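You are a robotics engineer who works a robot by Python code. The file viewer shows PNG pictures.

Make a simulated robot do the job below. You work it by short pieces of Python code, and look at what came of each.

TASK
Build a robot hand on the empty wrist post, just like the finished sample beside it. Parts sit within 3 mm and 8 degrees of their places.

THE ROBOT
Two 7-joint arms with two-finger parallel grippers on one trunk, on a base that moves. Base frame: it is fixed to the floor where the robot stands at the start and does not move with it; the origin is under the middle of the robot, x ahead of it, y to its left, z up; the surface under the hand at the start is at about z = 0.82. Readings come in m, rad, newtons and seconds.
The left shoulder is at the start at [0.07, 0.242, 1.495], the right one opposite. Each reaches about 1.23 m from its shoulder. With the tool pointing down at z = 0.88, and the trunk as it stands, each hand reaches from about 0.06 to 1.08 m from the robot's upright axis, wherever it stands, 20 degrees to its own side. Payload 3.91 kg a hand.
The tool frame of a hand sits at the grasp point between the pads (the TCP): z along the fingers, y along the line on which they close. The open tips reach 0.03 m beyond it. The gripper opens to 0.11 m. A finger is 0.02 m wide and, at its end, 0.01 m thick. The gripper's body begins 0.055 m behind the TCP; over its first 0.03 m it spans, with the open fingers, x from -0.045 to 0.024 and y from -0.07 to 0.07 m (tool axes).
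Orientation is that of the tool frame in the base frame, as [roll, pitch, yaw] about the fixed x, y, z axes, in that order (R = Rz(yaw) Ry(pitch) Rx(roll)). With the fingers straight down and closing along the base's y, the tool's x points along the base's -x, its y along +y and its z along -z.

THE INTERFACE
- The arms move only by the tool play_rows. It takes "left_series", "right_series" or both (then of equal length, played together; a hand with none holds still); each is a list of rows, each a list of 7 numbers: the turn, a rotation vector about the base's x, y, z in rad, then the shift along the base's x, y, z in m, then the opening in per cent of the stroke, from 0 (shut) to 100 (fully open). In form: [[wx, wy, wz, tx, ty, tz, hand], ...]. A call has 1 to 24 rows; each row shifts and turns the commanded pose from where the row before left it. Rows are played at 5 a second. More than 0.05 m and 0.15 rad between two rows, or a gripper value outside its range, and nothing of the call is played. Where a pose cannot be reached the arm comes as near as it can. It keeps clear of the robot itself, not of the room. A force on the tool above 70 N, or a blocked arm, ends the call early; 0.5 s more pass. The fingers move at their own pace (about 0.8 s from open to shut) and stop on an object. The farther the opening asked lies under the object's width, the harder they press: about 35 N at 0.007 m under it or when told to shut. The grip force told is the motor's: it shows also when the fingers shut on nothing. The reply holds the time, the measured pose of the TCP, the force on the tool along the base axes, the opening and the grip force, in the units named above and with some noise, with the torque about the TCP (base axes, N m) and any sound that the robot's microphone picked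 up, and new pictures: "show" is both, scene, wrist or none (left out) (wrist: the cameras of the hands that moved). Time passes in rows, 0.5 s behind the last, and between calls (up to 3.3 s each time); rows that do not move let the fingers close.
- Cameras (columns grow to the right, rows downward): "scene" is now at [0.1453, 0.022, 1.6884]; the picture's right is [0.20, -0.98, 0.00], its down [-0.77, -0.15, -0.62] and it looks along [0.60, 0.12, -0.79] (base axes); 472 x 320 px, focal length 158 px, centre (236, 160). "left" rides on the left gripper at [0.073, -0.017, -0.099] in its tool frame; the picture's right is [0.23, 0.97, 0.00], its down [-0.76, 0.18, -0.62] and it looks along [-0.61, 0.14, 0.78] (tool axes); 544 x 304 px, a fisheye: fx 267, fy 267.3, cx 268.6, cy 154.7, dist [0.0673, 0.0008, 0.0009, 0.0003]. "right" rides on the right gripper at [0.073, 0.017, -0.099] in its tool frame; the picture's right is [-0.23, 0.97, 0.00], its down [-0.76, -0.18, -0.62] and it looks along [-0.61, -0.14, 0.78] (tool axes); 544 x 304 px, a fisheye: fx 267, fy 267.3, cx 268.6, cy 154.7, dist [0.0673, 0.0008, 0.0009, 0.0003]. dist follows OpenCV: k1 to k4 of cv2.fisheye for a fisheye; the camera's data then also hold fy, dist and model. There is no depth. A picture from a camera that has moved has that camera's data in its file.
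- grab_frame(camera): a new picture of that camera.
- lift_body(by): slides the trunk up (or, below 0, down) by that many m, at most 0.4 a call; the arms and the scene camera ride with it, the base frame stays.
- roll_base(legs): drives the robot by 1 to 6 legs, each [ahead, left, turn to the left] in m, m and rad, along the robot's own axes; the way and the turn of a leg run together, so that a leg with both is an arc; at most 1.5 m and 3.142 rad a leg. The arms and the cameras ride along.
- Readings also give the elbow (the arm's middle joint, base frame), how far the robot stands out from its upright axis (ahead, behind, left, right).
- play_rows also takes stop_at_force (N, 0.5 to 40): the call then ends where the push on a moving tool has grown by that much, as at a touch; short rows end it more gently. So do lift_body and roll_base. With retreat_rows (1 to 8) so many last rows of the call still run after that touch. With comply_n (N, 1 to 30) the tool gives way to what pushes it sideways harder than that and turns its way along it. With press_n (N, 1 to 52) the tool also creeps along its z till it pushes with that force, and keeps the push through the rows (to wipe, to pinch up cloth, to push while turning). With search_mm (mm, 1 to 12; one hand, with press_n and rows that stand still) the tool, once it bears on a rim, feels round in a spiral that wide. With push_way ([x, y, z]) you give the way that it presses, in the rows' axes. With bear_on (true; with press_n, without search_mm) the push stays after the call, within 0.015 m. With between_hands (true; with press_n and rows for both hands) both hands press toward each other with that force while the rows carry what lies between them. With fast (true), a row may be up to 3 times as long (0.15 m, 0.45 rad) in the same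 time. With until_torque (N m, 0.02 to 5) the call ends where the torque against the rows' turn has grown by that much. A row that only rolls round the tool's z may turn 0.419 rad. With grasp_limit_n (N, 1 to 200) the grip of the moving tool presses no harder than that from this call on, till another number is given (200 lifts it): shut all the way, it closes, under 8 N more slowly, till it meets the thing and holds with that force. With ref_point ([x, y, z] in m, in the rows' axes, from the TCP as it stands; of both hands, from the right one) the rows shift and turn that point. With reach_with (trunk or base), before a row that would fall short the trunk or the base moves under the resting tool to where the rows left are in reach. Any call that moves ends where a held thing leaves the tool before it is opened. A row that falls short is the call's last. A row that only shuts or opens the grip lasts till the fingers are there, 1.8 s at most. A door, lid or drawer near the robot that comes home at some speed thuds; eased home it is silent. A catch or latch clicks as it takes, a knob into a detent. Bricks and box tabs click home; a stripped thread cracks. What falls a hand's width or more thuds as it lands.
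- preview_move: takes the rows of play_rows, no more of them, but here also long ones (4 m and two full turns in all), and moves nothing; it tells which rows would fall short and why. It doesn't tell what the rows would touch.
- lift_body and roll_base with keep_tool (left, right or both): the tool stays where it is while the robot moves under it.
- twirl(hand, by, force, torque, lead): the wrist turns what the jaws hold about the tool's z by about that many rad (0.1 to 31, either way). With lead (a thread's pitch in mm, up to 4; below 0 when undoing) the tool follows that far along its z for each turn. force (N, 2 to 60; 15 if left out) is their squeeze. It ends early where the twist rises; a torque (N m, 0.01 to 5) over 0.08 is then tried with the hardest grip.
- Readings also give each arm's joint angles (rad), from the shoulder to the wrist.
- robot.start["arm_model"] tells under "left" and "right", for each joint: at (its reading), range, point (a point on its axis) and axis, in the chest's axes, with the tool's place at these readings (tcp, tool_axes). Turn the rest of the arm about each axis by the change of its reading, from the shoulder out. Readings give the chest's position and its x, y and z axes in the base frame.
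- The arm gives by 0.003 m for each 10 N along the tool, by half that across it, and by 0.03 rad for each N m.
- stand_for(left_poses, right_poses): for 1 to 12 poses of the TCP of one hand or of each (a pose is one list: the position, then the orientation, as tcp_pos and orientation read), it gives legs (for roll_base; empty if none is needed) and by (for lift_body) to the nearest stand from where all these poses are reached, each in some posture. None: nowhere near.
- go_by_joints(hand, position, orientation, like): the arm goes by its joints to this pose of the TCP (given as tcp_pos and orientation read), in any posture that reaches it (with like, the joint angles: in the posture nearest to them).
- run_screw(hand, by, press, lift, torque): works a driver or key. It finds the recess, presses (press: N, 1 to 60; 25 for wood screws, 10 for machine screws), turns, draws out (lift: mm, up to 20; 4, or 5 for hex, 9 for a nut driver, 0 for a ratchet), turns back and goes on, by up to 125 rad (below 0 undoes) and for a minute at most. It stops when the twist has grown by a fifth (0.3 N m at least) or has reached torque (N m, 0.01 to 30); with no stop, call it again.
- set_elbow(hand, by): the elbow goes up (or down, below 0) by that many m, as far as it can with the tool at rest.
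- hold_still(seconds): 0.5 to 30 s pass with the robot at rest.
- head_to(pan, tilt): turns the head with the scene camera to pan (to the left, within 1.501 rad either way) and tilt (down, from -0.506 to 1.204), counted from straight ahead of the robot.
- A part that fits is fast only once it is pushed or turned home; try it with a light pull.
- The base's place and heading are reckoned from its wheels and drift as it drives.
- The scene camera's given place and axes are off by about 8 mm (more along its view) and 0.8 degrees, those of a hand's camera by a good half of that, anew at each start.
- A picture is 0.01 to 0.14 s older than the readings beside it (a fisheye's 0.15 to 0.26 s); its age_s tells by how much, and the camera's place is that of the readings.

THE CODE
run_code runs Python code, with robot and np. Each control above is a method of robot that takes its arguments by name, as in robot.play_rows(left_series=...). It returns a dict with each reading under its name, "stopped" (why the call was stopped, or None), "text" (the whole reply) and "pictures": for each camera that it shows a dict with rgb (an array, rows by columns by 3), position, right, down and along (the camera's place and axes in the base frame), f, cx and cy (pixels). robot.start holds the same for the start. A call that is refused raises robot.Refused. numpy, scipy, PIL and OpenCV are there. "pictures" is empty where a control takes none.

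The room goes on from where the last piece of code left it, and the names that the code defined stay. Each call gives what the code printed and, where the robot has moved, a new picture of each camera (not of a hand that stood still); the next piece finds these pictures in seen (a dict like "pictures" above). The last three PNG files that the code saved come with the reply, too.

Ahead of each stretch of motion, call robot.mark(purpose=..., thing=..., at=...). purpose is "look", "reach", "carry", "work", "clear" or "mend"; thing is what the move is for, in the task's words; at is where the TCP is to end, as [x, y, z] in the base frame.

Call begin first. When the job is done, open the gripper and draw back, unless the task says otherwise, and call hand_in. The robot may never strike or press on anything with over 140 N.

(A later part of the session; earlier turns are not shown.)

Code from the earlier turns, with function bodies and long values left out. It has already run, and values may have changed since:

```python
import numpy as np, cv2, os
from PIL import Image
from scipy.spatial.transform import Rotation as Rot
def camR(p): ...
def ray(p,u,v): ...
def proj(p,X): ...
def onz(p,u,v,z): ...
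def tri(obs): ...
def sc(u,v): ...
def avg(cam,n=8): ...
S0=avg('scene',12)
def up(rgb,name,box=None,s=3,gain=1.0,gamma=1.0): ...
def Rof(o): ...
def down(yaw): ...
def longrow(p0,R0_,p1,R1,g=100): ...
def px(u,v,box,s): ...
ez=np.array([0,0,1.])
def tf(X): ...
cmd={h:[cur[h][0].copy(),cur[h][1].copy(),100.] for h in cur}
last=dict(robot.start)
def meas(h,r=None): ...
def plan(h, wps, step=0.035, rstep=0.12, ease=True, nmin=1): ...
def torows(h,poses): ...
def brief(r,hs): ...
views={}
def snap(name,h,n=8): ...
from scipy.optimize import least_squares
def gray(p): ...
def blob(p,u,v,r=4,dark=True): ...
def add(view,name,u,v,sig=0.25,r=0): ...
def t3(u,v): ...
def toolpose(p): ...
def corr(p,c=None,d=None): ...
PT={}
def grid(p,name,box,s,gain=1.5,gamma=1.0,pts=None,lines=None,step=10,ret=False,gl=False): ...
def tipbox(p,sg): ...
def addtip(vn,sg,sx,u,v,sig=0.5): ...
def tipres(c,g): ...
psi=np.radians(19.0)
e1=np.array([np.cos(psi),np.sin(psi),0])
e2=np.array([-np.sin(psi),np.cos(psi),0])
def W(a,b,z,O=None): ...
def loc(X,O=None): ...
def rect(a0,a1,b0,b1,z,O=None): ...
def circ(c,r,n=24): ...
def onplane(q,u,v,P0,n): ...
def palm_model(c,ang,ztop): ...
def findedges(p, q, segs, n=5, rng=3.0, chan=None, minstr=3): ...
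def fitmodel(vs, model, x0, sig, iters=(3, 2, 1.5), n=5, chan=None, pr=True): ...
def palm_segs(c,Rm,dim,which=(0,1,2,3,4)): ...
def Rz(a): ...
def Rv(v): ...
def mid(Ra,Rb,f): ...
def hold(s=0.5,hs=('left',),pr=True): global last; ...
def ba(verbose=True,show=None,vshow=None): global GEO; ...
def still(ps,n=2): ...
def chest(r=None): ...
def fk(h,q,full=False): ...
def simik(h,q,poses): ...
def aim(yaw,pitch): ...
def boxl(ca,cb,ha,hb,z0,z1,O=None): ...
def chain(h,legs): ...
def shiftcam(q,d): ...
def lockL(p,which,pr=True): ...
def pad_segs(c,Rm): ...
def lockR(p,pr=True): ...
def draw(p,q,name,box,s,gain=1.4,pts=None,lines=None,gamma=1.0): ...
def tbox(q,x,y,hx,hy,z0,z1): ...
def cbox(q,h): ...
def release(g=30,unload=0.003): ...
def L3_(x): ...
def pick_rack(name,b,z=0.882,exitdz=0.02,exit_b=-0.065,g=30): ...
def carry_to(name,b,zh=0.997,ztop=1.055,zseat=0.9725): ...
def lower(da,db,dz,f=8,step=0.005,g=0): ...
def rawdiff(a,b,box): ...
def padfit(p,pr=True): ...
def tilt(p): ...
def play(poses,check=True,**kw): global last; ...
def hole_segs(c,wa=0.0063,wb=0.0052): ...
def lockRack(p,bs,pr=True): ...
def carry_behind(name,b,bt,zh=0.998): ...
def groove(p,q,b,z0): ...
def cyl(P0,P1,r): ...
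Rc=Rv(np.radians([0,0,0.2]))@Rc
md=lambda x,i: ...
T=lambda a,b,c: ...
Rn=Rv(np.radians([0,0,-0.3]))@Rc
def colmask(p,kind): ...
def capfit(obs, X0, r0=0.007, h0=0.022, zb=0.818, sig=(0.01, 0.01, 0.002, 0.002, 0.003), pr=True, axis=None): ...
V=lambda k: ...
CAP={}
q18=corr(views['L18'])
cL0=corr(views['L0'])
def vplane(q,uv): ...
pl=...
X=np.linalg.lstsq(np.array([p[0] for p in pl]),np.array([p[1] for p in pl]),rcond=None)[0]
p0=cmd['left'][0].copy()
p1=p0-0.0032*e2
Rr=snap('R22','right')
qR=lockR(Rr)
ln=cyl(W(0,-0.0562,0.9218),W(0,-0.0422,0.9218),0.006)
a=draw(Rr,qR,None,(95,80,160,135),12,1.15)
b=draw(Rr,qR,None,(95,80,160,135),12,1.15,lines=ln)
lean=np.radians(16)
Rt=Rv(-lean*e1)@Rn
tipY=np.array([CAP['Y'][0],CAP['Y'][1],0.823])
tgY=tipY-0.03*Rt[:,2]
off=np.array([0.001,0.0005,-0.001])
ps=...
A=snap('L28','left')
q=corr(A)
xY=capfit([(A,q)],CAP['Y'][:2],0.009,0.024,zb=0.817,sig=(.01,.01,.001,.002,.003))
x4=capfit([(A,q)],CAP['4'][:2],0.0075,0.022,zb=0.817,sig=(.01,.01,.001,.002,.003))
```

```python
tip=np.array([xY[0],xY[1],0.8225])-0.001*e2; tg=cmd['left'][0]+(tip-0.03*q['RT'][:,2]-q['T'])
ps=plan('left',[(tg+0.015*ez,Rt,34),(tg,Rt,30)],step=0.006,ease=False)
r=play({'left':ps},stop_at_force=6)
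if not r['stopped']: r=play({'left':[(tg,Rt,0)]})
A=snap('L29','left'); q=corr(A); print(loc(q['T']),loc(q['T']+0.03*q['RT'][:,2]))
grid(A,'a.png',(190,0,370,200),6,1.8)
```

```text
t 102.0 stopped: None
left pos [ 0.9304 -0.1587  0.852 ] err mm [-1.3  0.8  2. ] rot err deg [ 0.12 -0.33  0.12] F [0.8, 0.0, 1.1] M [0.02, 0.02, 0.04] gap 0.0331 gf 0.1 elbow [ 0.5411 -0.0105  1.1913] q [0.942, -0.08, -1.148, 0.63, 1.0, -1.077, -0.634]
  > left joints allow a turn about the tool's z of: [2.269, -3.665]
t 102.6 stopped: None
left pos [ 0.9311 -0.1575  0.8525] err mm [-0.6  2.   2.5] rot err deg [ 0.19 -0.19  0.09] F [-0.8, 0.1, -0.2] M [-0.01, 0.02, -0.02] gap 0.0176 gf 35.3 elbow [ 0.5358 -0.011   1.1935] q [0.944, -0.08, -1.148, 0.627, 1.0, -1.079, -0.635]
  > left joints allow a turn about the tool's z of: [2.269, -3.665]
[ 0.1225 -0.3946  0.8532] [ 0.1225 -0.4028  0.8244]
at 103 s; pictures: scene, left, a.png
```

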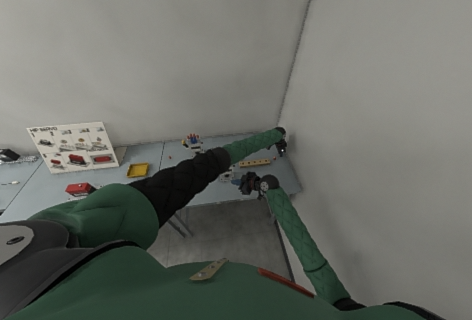

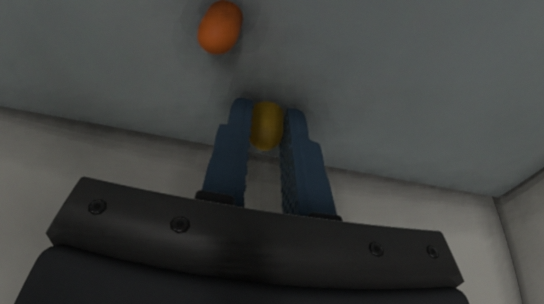

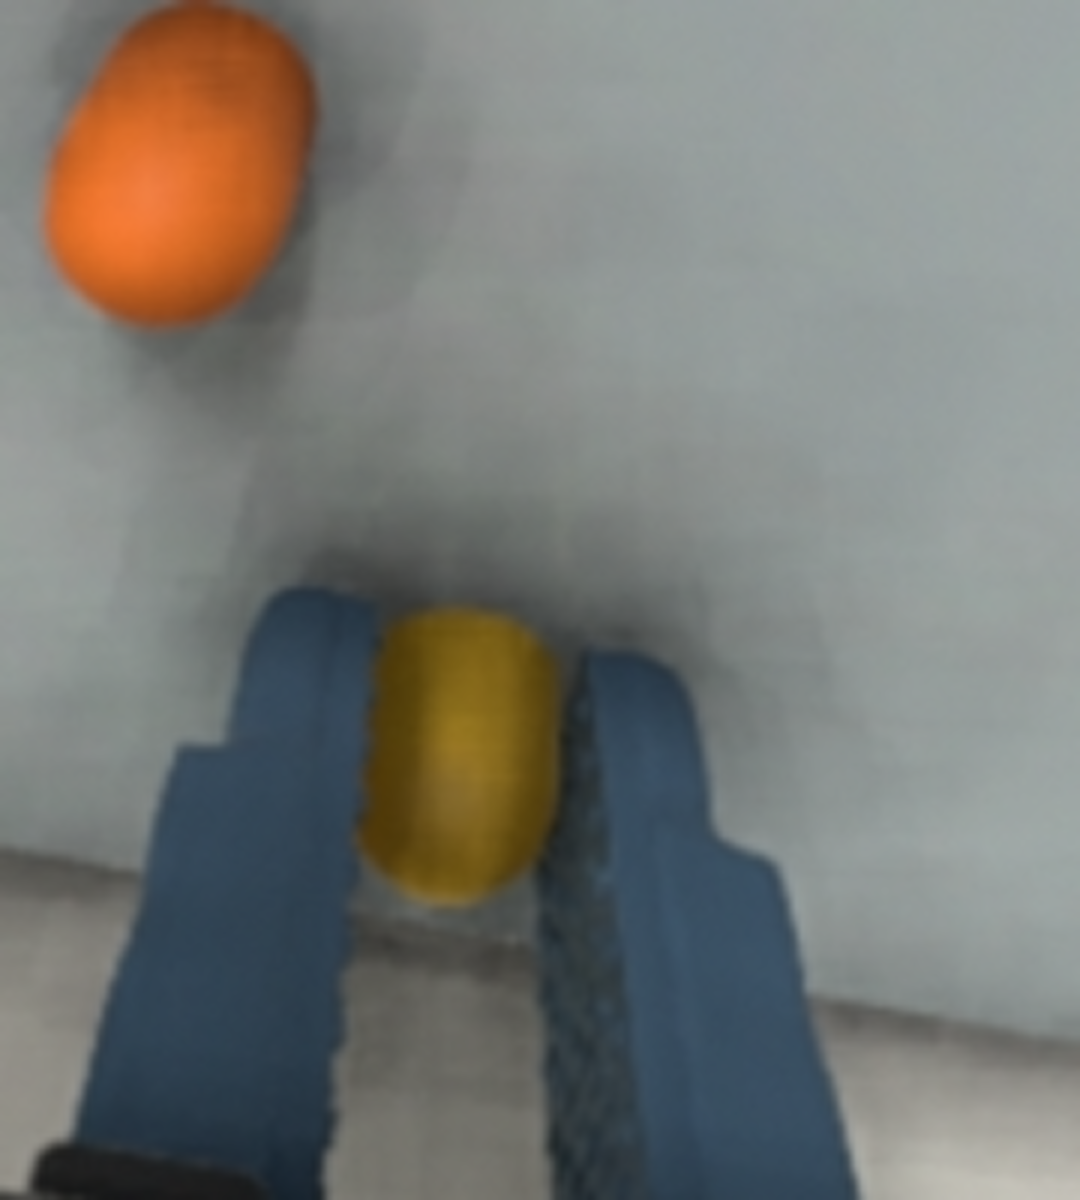

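```python
x4=capfit([(A,q)],CAP['4'][:2],0.0075,0.022,zb=0.817,sig=(.01,.01,.001,.002,.003))
xY2=capfit([(A,q)],xY[:2],0.0093,0.0245,zb=0.817,sig=(.003,.003,.001,.0001,.0003))
capT=q['RT'].T@(xY2[:3]-q['T']); capAx=q['RT'].T@ez; print('cap base in tool',capT,capAx)
capT[1]=0.0002
hov=W(0,0.0687,0.9525)-Rt@capT; print(loc(hov))
robot.mark(purpose='carry',thing='yellow cap',at=L3_(hov-0.015*ez))
off=np.array([0.0005,-0.0003,-0.0012])
p0=cmd['left'][0].copy()
wps=[(p0+0.035*ez+0.008*e2,Rt,0),(W(0.11,-0.31,0.96),Rt,0),(W(0.08,-0.1,1.005),Rt,0),(W(0.07,0.05,1.01),Rt,0),(W(0.03,0.086,1.008),Rt,0)]
ps=chain('left',[(wps[:1],dict(step=0.018,ease=False)),(wps[1:],dict(step=0.042,ease=False)),([(hov+off+0.008*ez+0.003*e2,Rt,0),(hov+off,Rt,0)],dict(step=0.014))])
r=play({'left':still(ps,3)})
A=snap('L30','left'); Rr=snap('R23','right'); print(loc(toolpose(A)[0]))
grid(A,'a.png',(200,0,360,200),6,1.6)
grid(Rr,'b.png',(180,70,280,170),10,1.2)
```

```text
[ 0.092  -0.3525  0.8171] r 0.0079 h 0.0240 rms 0.24
[ 0.1229 -0.4042  0.8187] r 0.0093 h 0.0250 rms 0.43
cap base in tool [0.0002 0.0004 0.0358] [-0.2734  0.0016 -0.9619]
[-0.0001  0.0783  0.987 ]
t 107.7 stopped: None
left pos [0.6627 0.2474 0.9856] err mm [-0.8 -0.9 -0.2] rot err deg [ 0.08 -0.23  0.09] F [-0.5, -0.5, 0.2] M [0.0, 0.01, 0.03] gap 0.0176 gf 34.9 elbow [0.4918 0.5222 1.2293] q [0.654, 0.93, -1.056, 1.93, 1.101, -1.239, -0.38]
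  > left joints allow a turn about the tool's z of: [2.618, -4.363]
[0.0012 0.0777 0.9862]
at 108 s; pictures: scene, left, a.png, b.png
```

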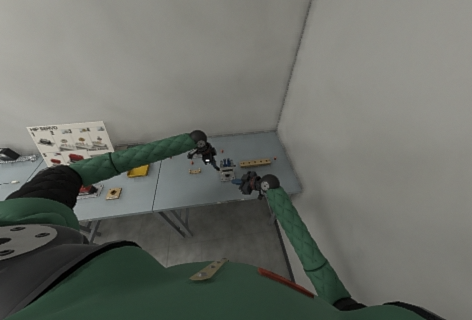

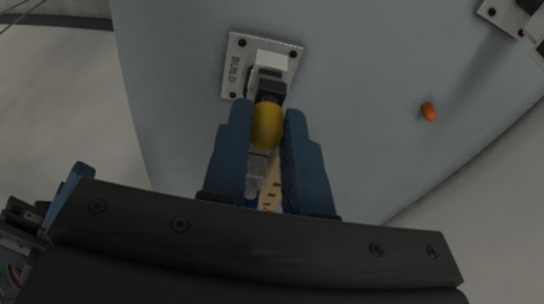

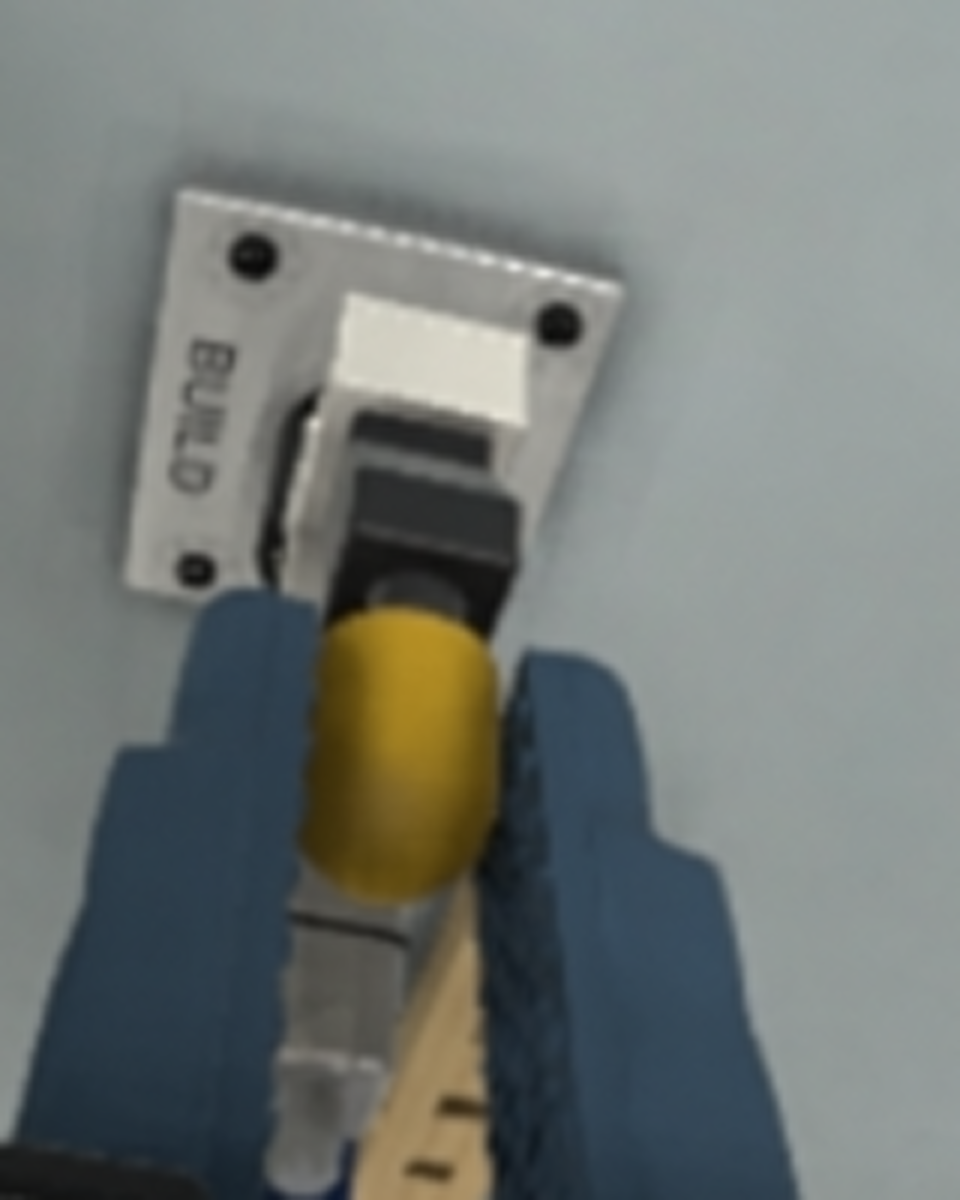

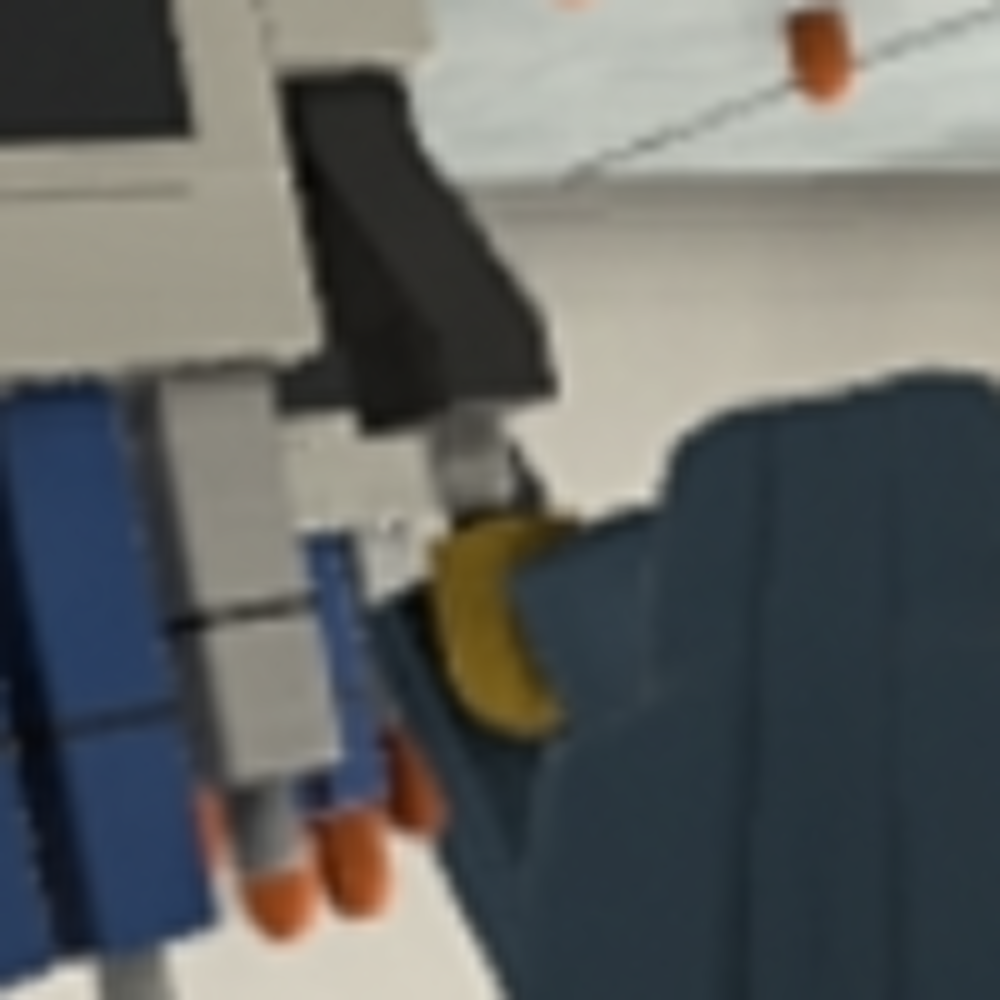

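```python
def lockPlate(p,names=('b1','b2','b4'),r=5,pr=True):
    p.pop('d',None); q=corr(p); ob=[blob(p,*proj(q,PT[n])[0],r) for n in names]
    s=least_squares(lambda d:np.concatenate([(proj(shiftcam(q,d),[PT[n] for n in names])-ob).ravel()/0.3,d/[.002,.002,.0007]]),np.zeros(3),x_scale=.001)
    if pr: print('lock shift',np.round(tf(s.x)*1000,2),'res',np.round(s.fun[:-3]*.3,2))
    return shiftcam(q,s.x)
qL=lockPlate(views['L30']); qR=lockR(views['R23'])
cb=qL['T']+qL['RT']@capT; print('cap base by left',loc(cb))
ex=lambda a:loc(onplane(qR,*px(*a,(180,70),10),W(0,0,0),e1))
print('R: peg',ex((471,460)),'peg top',ex((478,505)),'cap base',ex((505,528)))
pg=W(0.0005,0.069,0)
ln=[circ(pg+0.937*ez,0.005),circ(pg+0.946*ez,0.005),rect(0.0005-.009,0.0005+.009,.06,.078,0.937),circ(cb,0.0092)]
a=draw(views['L30'],qL,None,(240,65,300,135),13,1.9,lines=ln); b=draw(views['R23'],qR,None,(200,85,260,155),13,1.2,lines=ln)
Image.fromarray(np.hstack([a,b])).save('a.png')
```

```text
lock shift [-1.07  2.18  0.34] res [ 0.02  0.36 -0.15 -0.23  0.13 -0.08]
n [36] rms px 0.16 sd [0.45 0.49 0.2 ]
pad seen off by (e1,e2,z) mm [1.96 2.71 1.21]
cap base by left [0.0003 0.0702 0.952 ]
R: peg [0.     0.0678 0.9442] peg top [-0.      0.0675  0.9496] cap base [0.     0.0709 0.9527]
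at 108 s; pictures: a.png
```

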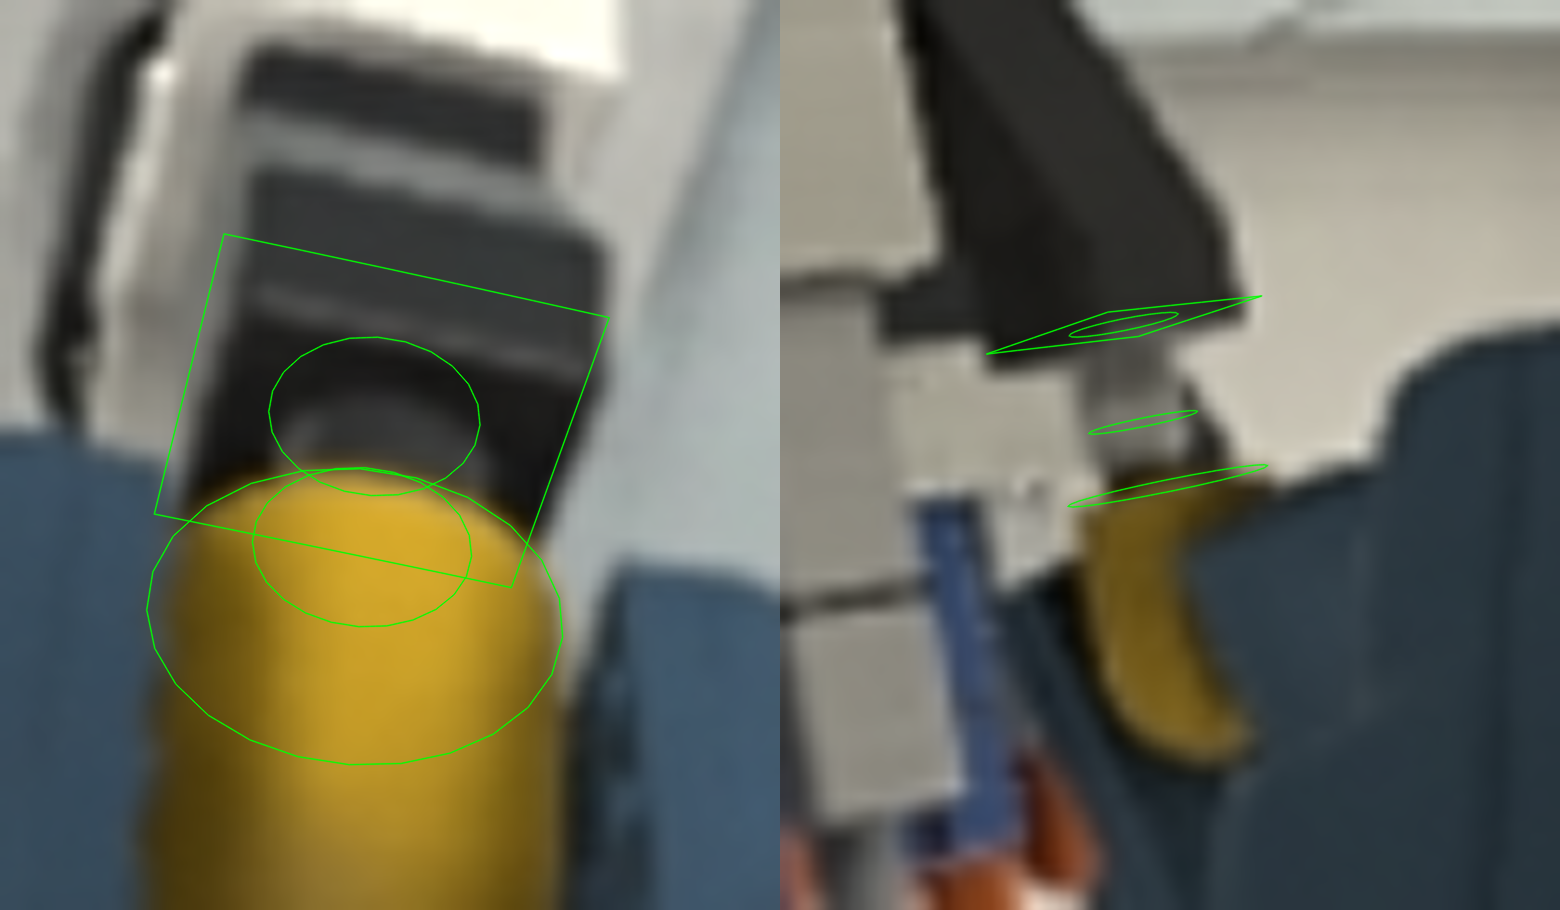

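```python
def press_cap(da,db,dz,f=12):
    R=cmd['left'][1]; p0=cmd['left'][0]+da*e1+db*e2
    n=int(np.ceil(dz/0.003)); ps=[(p0,R,0)]+[(p0-dz*(i+1)/n*ez,R,0) for i in range(n)]
    r=play({'left':ps},stop_at_force=f); print(loc(meas('left')[0]),tf(last['left_wrist_force'])); return r
r=press_cap(0.0009,-0.0022,0.0165)
Rr=snap('R24','right'); tilt(Rr); grid(Rr,'b.png',(180,70,280,170),9,1.2)
A=snap('L31','left'); grid(A,'a.png',(220,30,330,170),6,1.6)
```

```text
t 109.6 stopped: stopped in row 7 (left hand): the force on the tool changed by as much as was asked; the commanded pose now lies on the row's line, as far along as the tool got
left pos [0.6637 0.2477 0.9807] err mm [-1.4  1.2 11.4] rot err deg [ 0.08 -0.23  0.09] F [0.0, 0.9, 1.8] M [0.03, -0.02, -0.02] gap 0.0176 gf 35.0 elbow [0.4926 0.5218 1.2263] q [0.653, 0.925, -1.056, 1.922, 1.098, -1.236, -0.386]
  > left joints allow a turn about the tool's z of: [2.618, -4.363]
  > stopped in row 7 (left hand): the force on the tool changed by as much as was asked; the commanded pose now lies on the row's line, as far along as the tool got
[0.0003 0.0773 0.9807] [0.293 0.851 1.8  ]
palm tilt deg -1.72 shift e2,z [-0.13  0.42]
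at 110 s; pictures: scene, left, b.png, a.png
```

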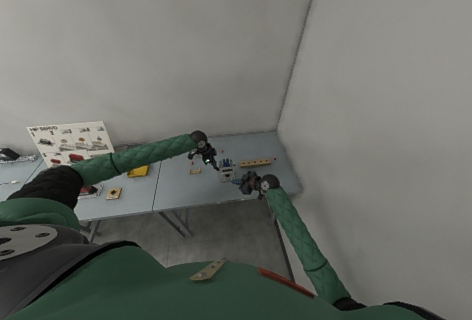

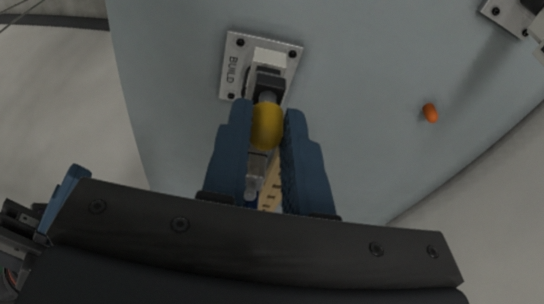

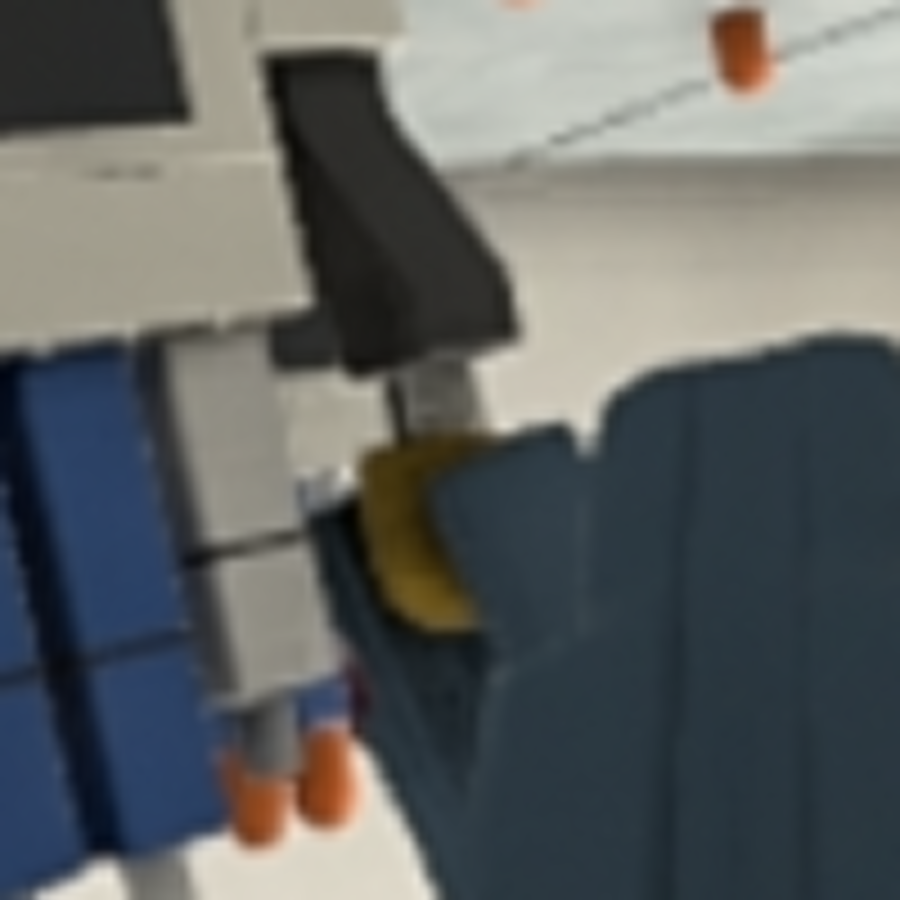

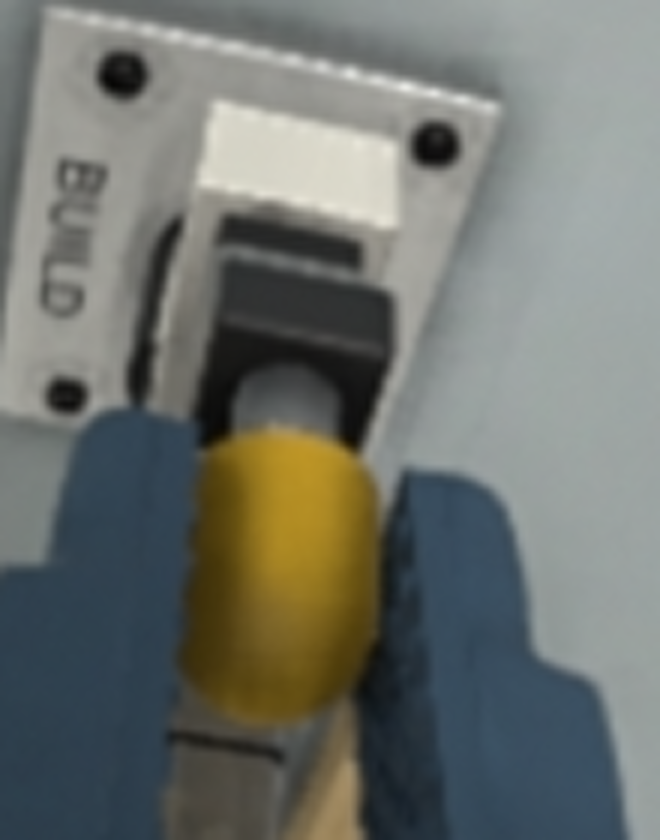

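```python
qL=lockPlate(views['L31']); qR=tilt(views['R24'])
cb=qL['T']+qL['RT']@capT; print('cap base by left',loc(cb))
piv=W(0,0.016,0.858); Q=Rv(np.radians(-1.72)*e1); tl=lambda X:piv+Q@(np.asarray(X)-piv)
pg=W(0.0012,0.0682,0); print('peg top tilted',loc(tl(pg+0.949*ez)))
ln=[[tl(x) for x in l] for l in (circ(pg+0.939*ez,0.0055),circ(pg+0.949*ez,0.0055),rect(0.0012-.009,0.0012+.009,.0592,.0772,0.939))]+[circ(cb,0.009)]
a=draw(views['L31'],qL,None,(240,65,300,135),12,1.9,lines=ln); b=draw(views['R24'],qR,None,(200,85,260,155),12,1.3,lines=ln)
Image.fromarray(np.hstack([a,b])).save('a.png')
a=draw(views['L31'],qL,None,(245,75,290,120),17,1.9); b=draw(views['R24'],qR,None,(207,97,252,142),17,1.4)
Image.fromarray(np.hstack([a,b])).save('b.png')
```

```text
lock shift [-0.27 -0.16  0.17] res [ 0.02  0.15 -0.03 -0.1   0.   -0.01]
palm tilt deg -1.72 shift e2,z [-0.13  0.42]
cap base by left [0.0018 0.0676 0.9476]
peg top tilted [0.0012 0.0709 0.9474]
at 110 s; pictures: a.png, b.png
```

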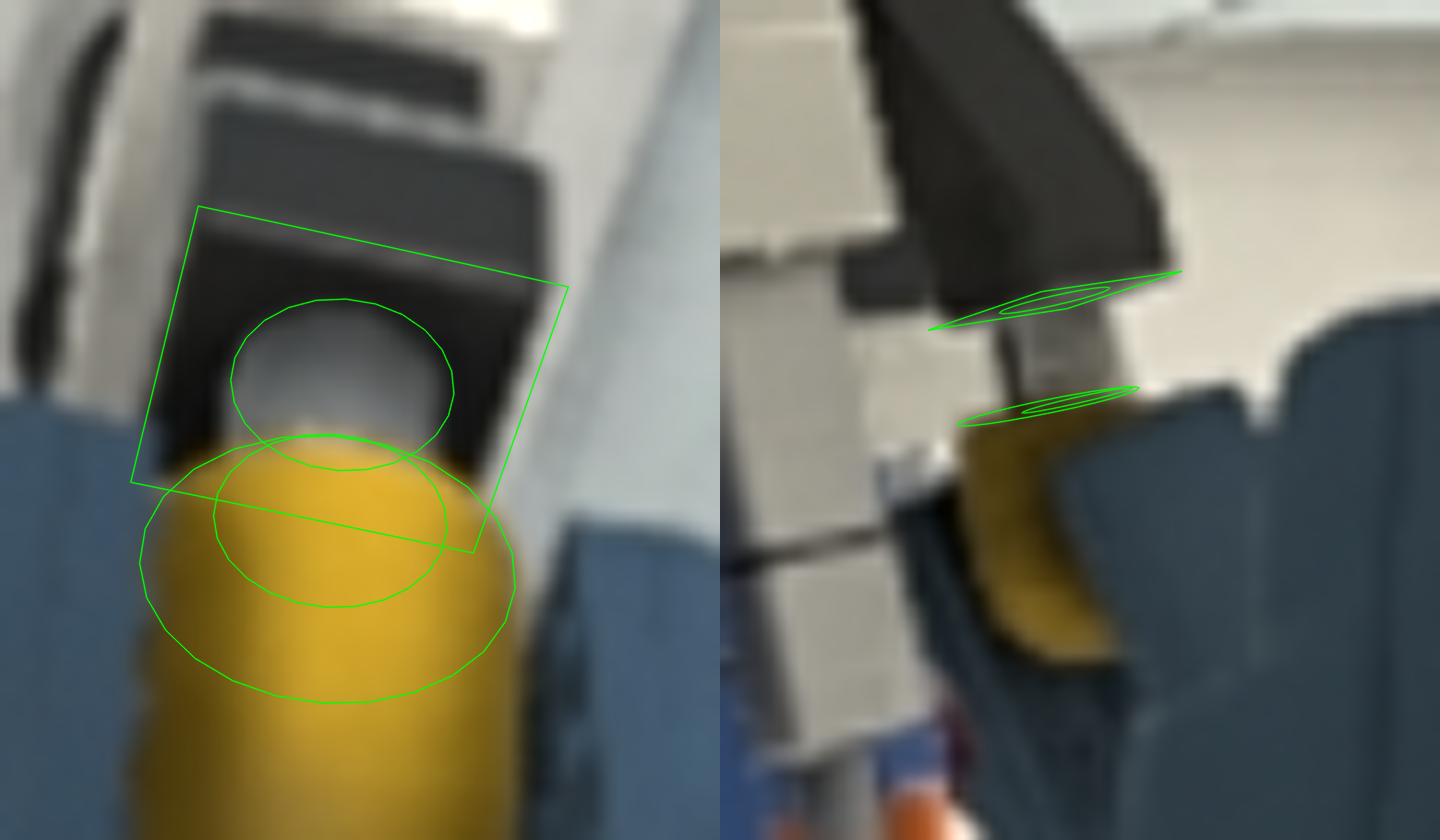

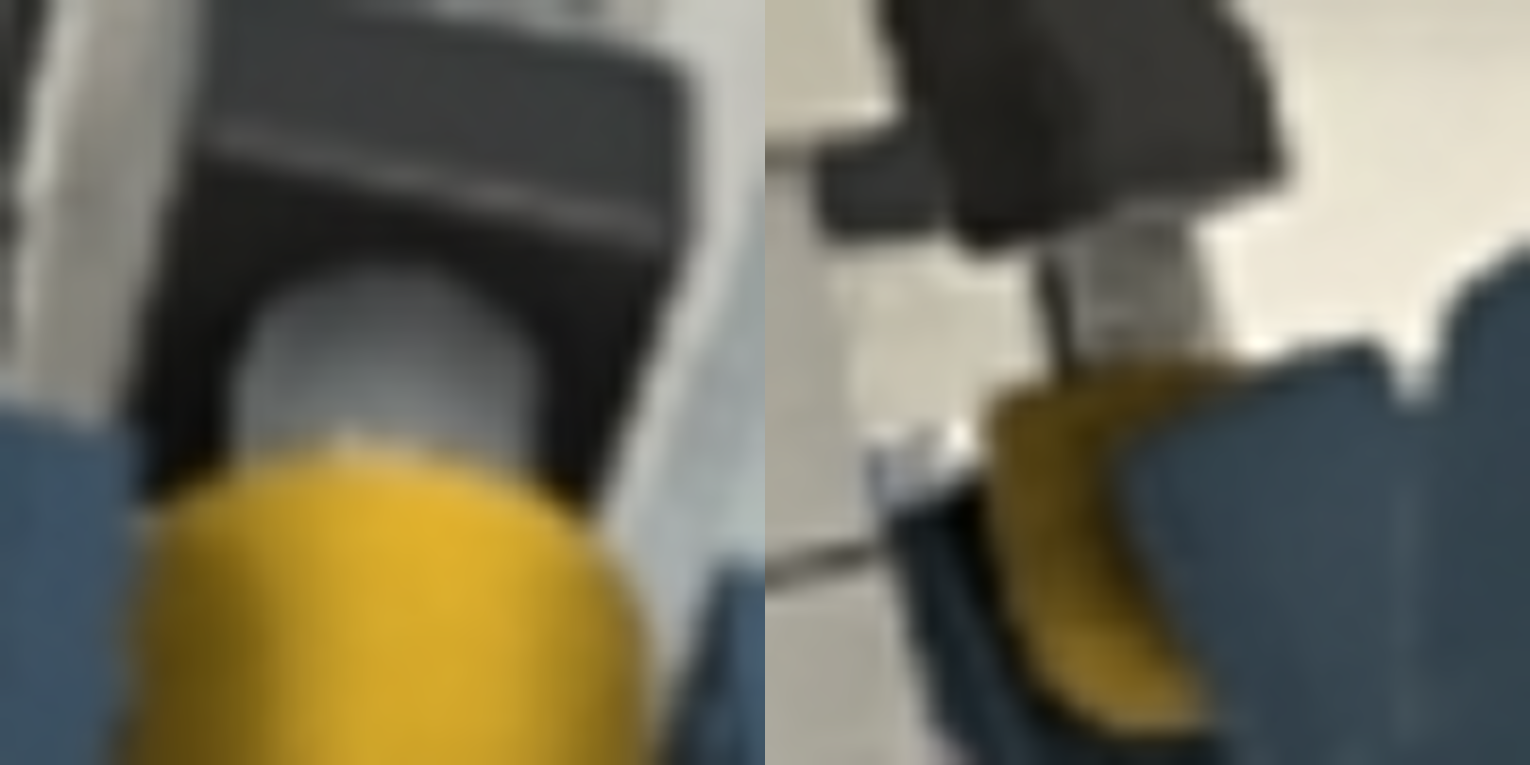

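```python
robot.mark(purpose='mend',thing='yellow cap',at=L3_(W(0.0005,0.0795,0.972)))
R=cmd['left'][1]; p0=cmd['left'][0]-0.0013*e1+0.0021*e2
r=play({'left':[(p0,R,0),(p0,R,0),(p0-0.0015*ez,R,0),(p0-0.003*ez,R,0),(p0-0.003*ez,R,0)]})
print(loc(meas('left')[0]),tf(last['left_wrist_force']))
A=snap('L32','left'); Rr=snap('R25','right'); qR=tilt(Rr); qL=lockPlate(A); cb=qL['T']+qL['RT']@capT; print('cap base by left',loc(cb))
a=draw(A,qL,None,(245,75,290,120),17,1.9); b=draw(Rr,qR,None,(207,97,252,142),17,1.4)
Image.fromarray(np.hstack([a,b])).save('b.png')
```

```text
t 110.9 stopped: None
left pos [0.6614 0.2482 0.9814] err mm [-0.4 -1.1  3.7] rot err deg [ 0.01 -0.37  0.12] F [1.1, -0.8, 3.8] M [0.02, -0.05, -0.06] gap 0.0176 gf 34.8 elbow [0.4944 0.5247 1.2283] q [0.649, 0.929, -1.056, 1.925, 1.098, -1.23, -0.384]
  > left joints allow a turn about the tool's z of: [2.618, -4.363]
[-0.0017  0.0785  0.9814] [ 0.7796 -1.1145  3.8   ]
palm tilt deg -2.11 shift e2,z [0.02 0.19]
lock shift [-0.73  0.38 -0.35] res [-0.38 -0.49  0.25  0.15  0.05  0.22]
cap base by left [-0.0008  0.0693  0.9482]
at 111 s; pictures: scene, b.png
```

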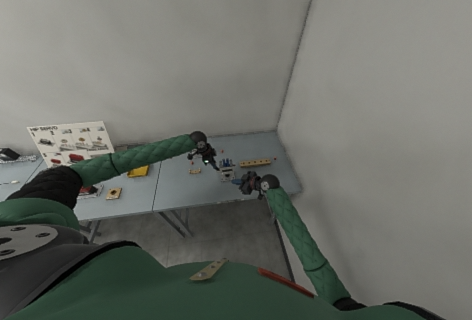

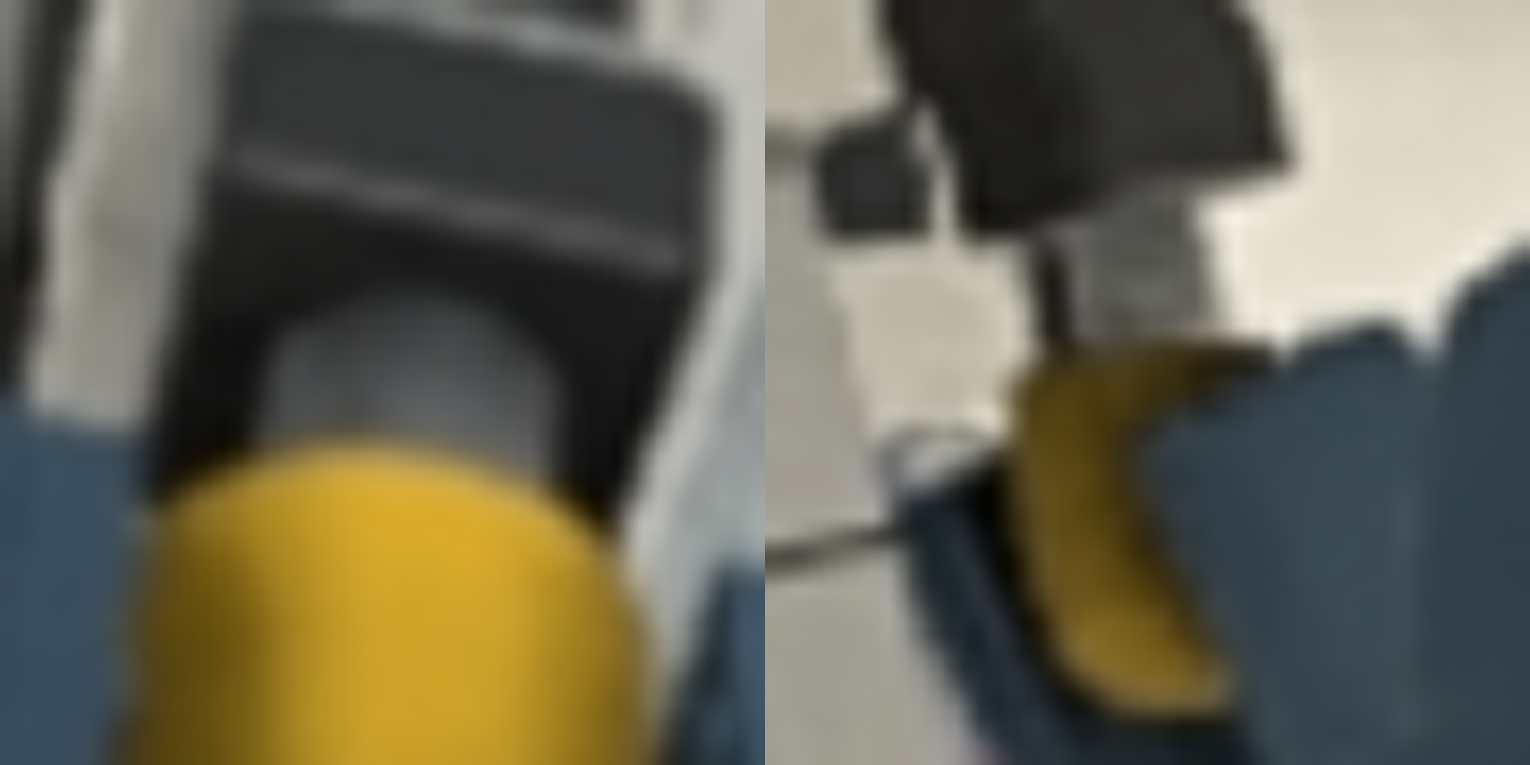

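```python
robot.mark(purpose='work',thing='yellow cap',at=L3_(W(0.0005,0.0795,0.972)))
r=play({'left':[tuple(cmd['left'])]*3},press_n=16,search_mm=2,push_way=[0,0,-1])
print(loc(meas('left')[0]),tf(last['left_wrist_force']))
A=snap('L33','left'); Rr=snap('R26','right'); qR=tilt(Rr); qL=lockPlate(A); cb=qL['T']+qL['RT']@capT; print('cap base by left',loc(cb))
a=draw(A,qL,None,(235,70,305,160),10,1.9); b=draw(Rr,qR,None,(190,70,260,160),10,1.4)
Image.fromarray(np.hstack([a,b])).save('b.png')
```

```text
t 116.3 stopped: stopped in row 3 (left hand): it sank and bears again, or is held from two sides; the commanded pose is now the measured one
left pos [0.6634 0.2507 0.9733] err mm [ 1.6  1.4 -4.4] rot err deg [-1.26 -0.55 -0.69] F [1.1, -0.1, 1.7] M [-0.1, -0.04, 0.02] gap 0.0176 gf 34.8 elbow [0.4926 0.5254 1.2231] q [0.632, 0.932, -1.051, 1.913, 1.108, -1.199, -0.419]
  > left joints allow a turn about the tool's z of: [2.618, -4.363]
  > the left tool went since the first touch: [0.0001, 0.0027, -0.0093]
  > heard: snap
  > stopped in row 3 (left hand): it sank and bears again, or is held from two sides; the commanded pose is now the measured one
[0.001  0.0802 0.9733] [ 1.0075 -0.4527  1.7   ]
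palm tilt deg -1.72 shift e2,z [-0.09  0.22]
lock shift [0.36 0.94 0.07] res [-0.71 -0.31  0.36  0.07  0.24  0.2 ]
cap base by left [-0.0002  0.0708  0.9382]
at 116 s; pictures: scene, left, b.png
```

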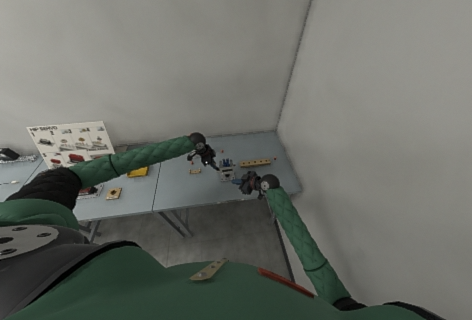

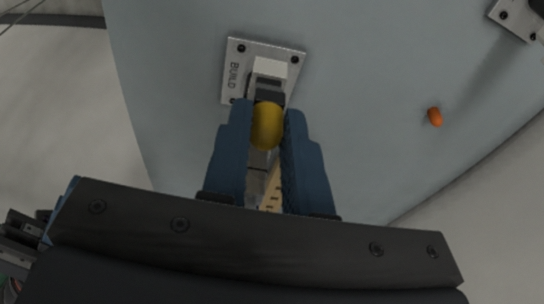

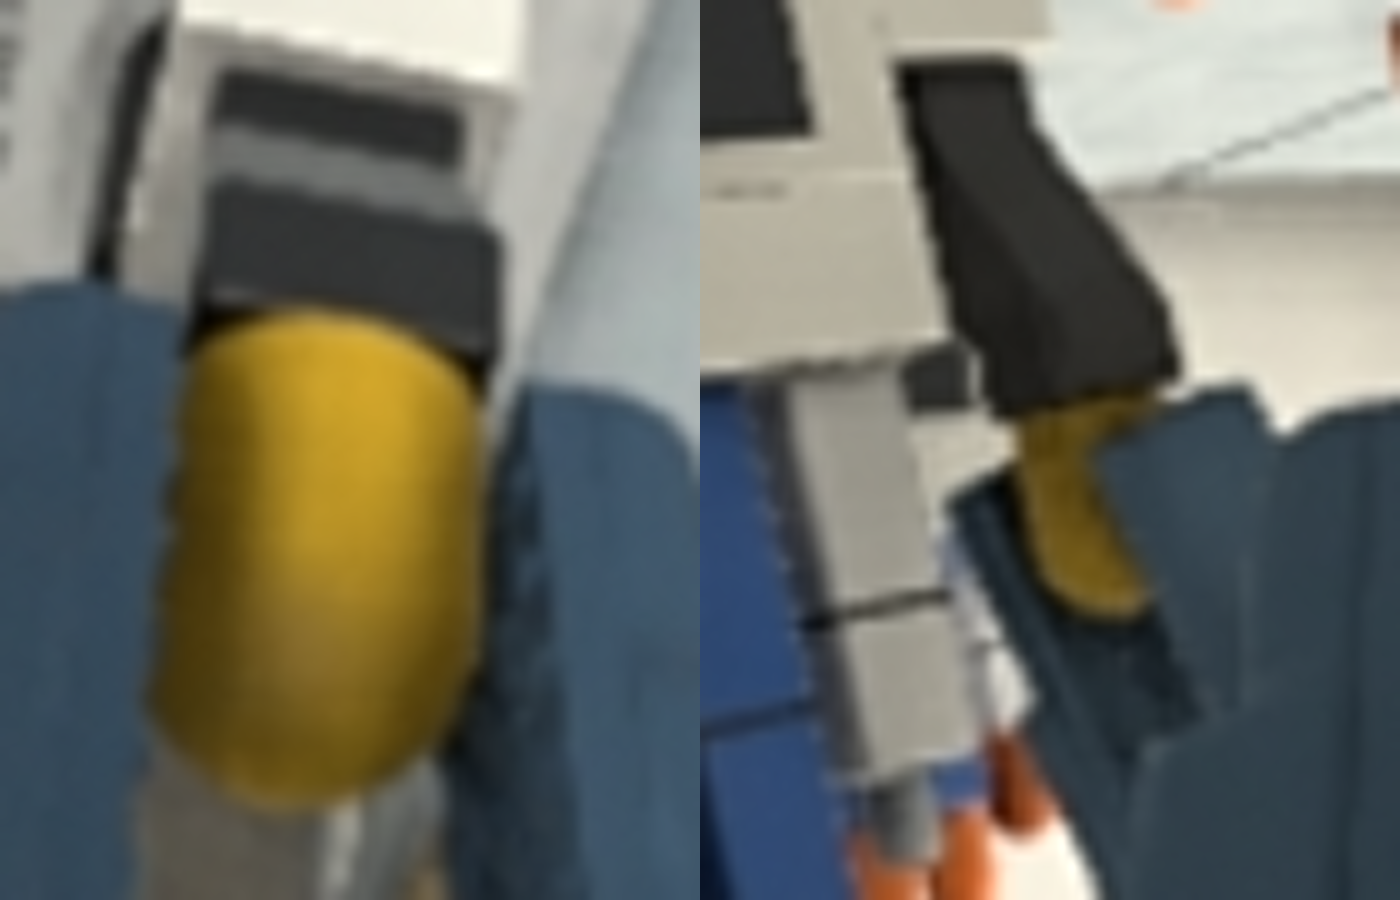

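```python
def resync(view):
    t,R=toolpose(view); m,Rm=meas('left'); cmd['left'][0]=(t+m)/2; cmd['left'][1]=mid(R,Rm,0.5)
resync(A)
robot.mark(purpose='clear',thing='yellow cap',at=L3_(cmd['left'][0]+0.035*ez+0.02*e2))
p0=cmd['left'][0].copy(); R=cmd['left'][1]
r=play({'left':[(p0,R,32),(p0+0.012*ez+0.005*e2,R,32),(p0+0.035*ez+0.02*e2,R,32)]})
Rf=down(psi); off=np.array([0.001,0.0,-0.001])
c2=np.array([CAP['2'][0],CAP['2'][1],0.8515])
robot.mark(purpose='reach',thing='orange cap',at=L3_(c2))
ps=plan('left',[(W(0.07,0.2,0.99),mid(R,Rf,0.75),34),(c2+0.085*ez-0.02*e1,Rf,34),(c2+0.045*ez-0.005*e1+off,Rf,34)],rstep=0.125)
r=play({'left':still(ps,3)})
A=snap('L34','left'); q=corr(A); print(loc(q['T']),np.degrees(Rot.from_matrix(q['RT']@Rf.T).as_rotvec()))
xc=capfit([(A,q)],CAP['2'][:2],0.0075,0.023,zb=0.817,sig=(.01,.01,.0005,.002,.003))
grid(A,'a.png',(150,0,400,220),5,1.6,lines=[circ(xc[:3],xc[3])])
Rr=snap('R27','right'); tilt(Rr); grid(Rr,'b.png',(90,20,290,200),6,1.15)
```

```text
t 117.6 stopped: None
left pos [0.6537 0.2712 1.0072] err mm [-2.4  1.8 -0.7] rot err deg [ 0.25 -0.11  0.1 ] F [0.8, -0.1, -0.5] M [0.0, 0.0, -0.02] gap 0.0356 gf 0.1 elbow [0.4882 0.5484 1.2467] q [0.646, 0.986, -1.025, 1.965, 1.152, -1.227, -0.419]
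  > left joints allow a turn about the tool's z of: [2.618, -4.189]
t 121.6 stopped: None
left pos [0.7332 0.4321 0.8948] err mm [-2.3 -0.5 -0.7] rot err deg [ 0.17  0.48 -0.  ] F [0.8, 1.0, 0.2] M [0.01, 0.06, -0.03] gap 0.0362 gf 0.1 elbow [0.483  0.5117 1.2001] q [0.572, 0.883, -0.899, 1.555, 0.998, -1.395, 0.848]
  > left joints allow a turn about the tool's z of: [3.84, -3.142]
[0.1273 0.2299 0.8951] [0.1289 0.3342 0.1438]
[0.136  0.2311 0.817 ] r 0.0077 h 0.0226 rms 0.16
palm tilt deg -0.03 shift e2,z [-0.33 -0.1 ]
at 122 s; pictures: scene, left, a.png, b.png
```

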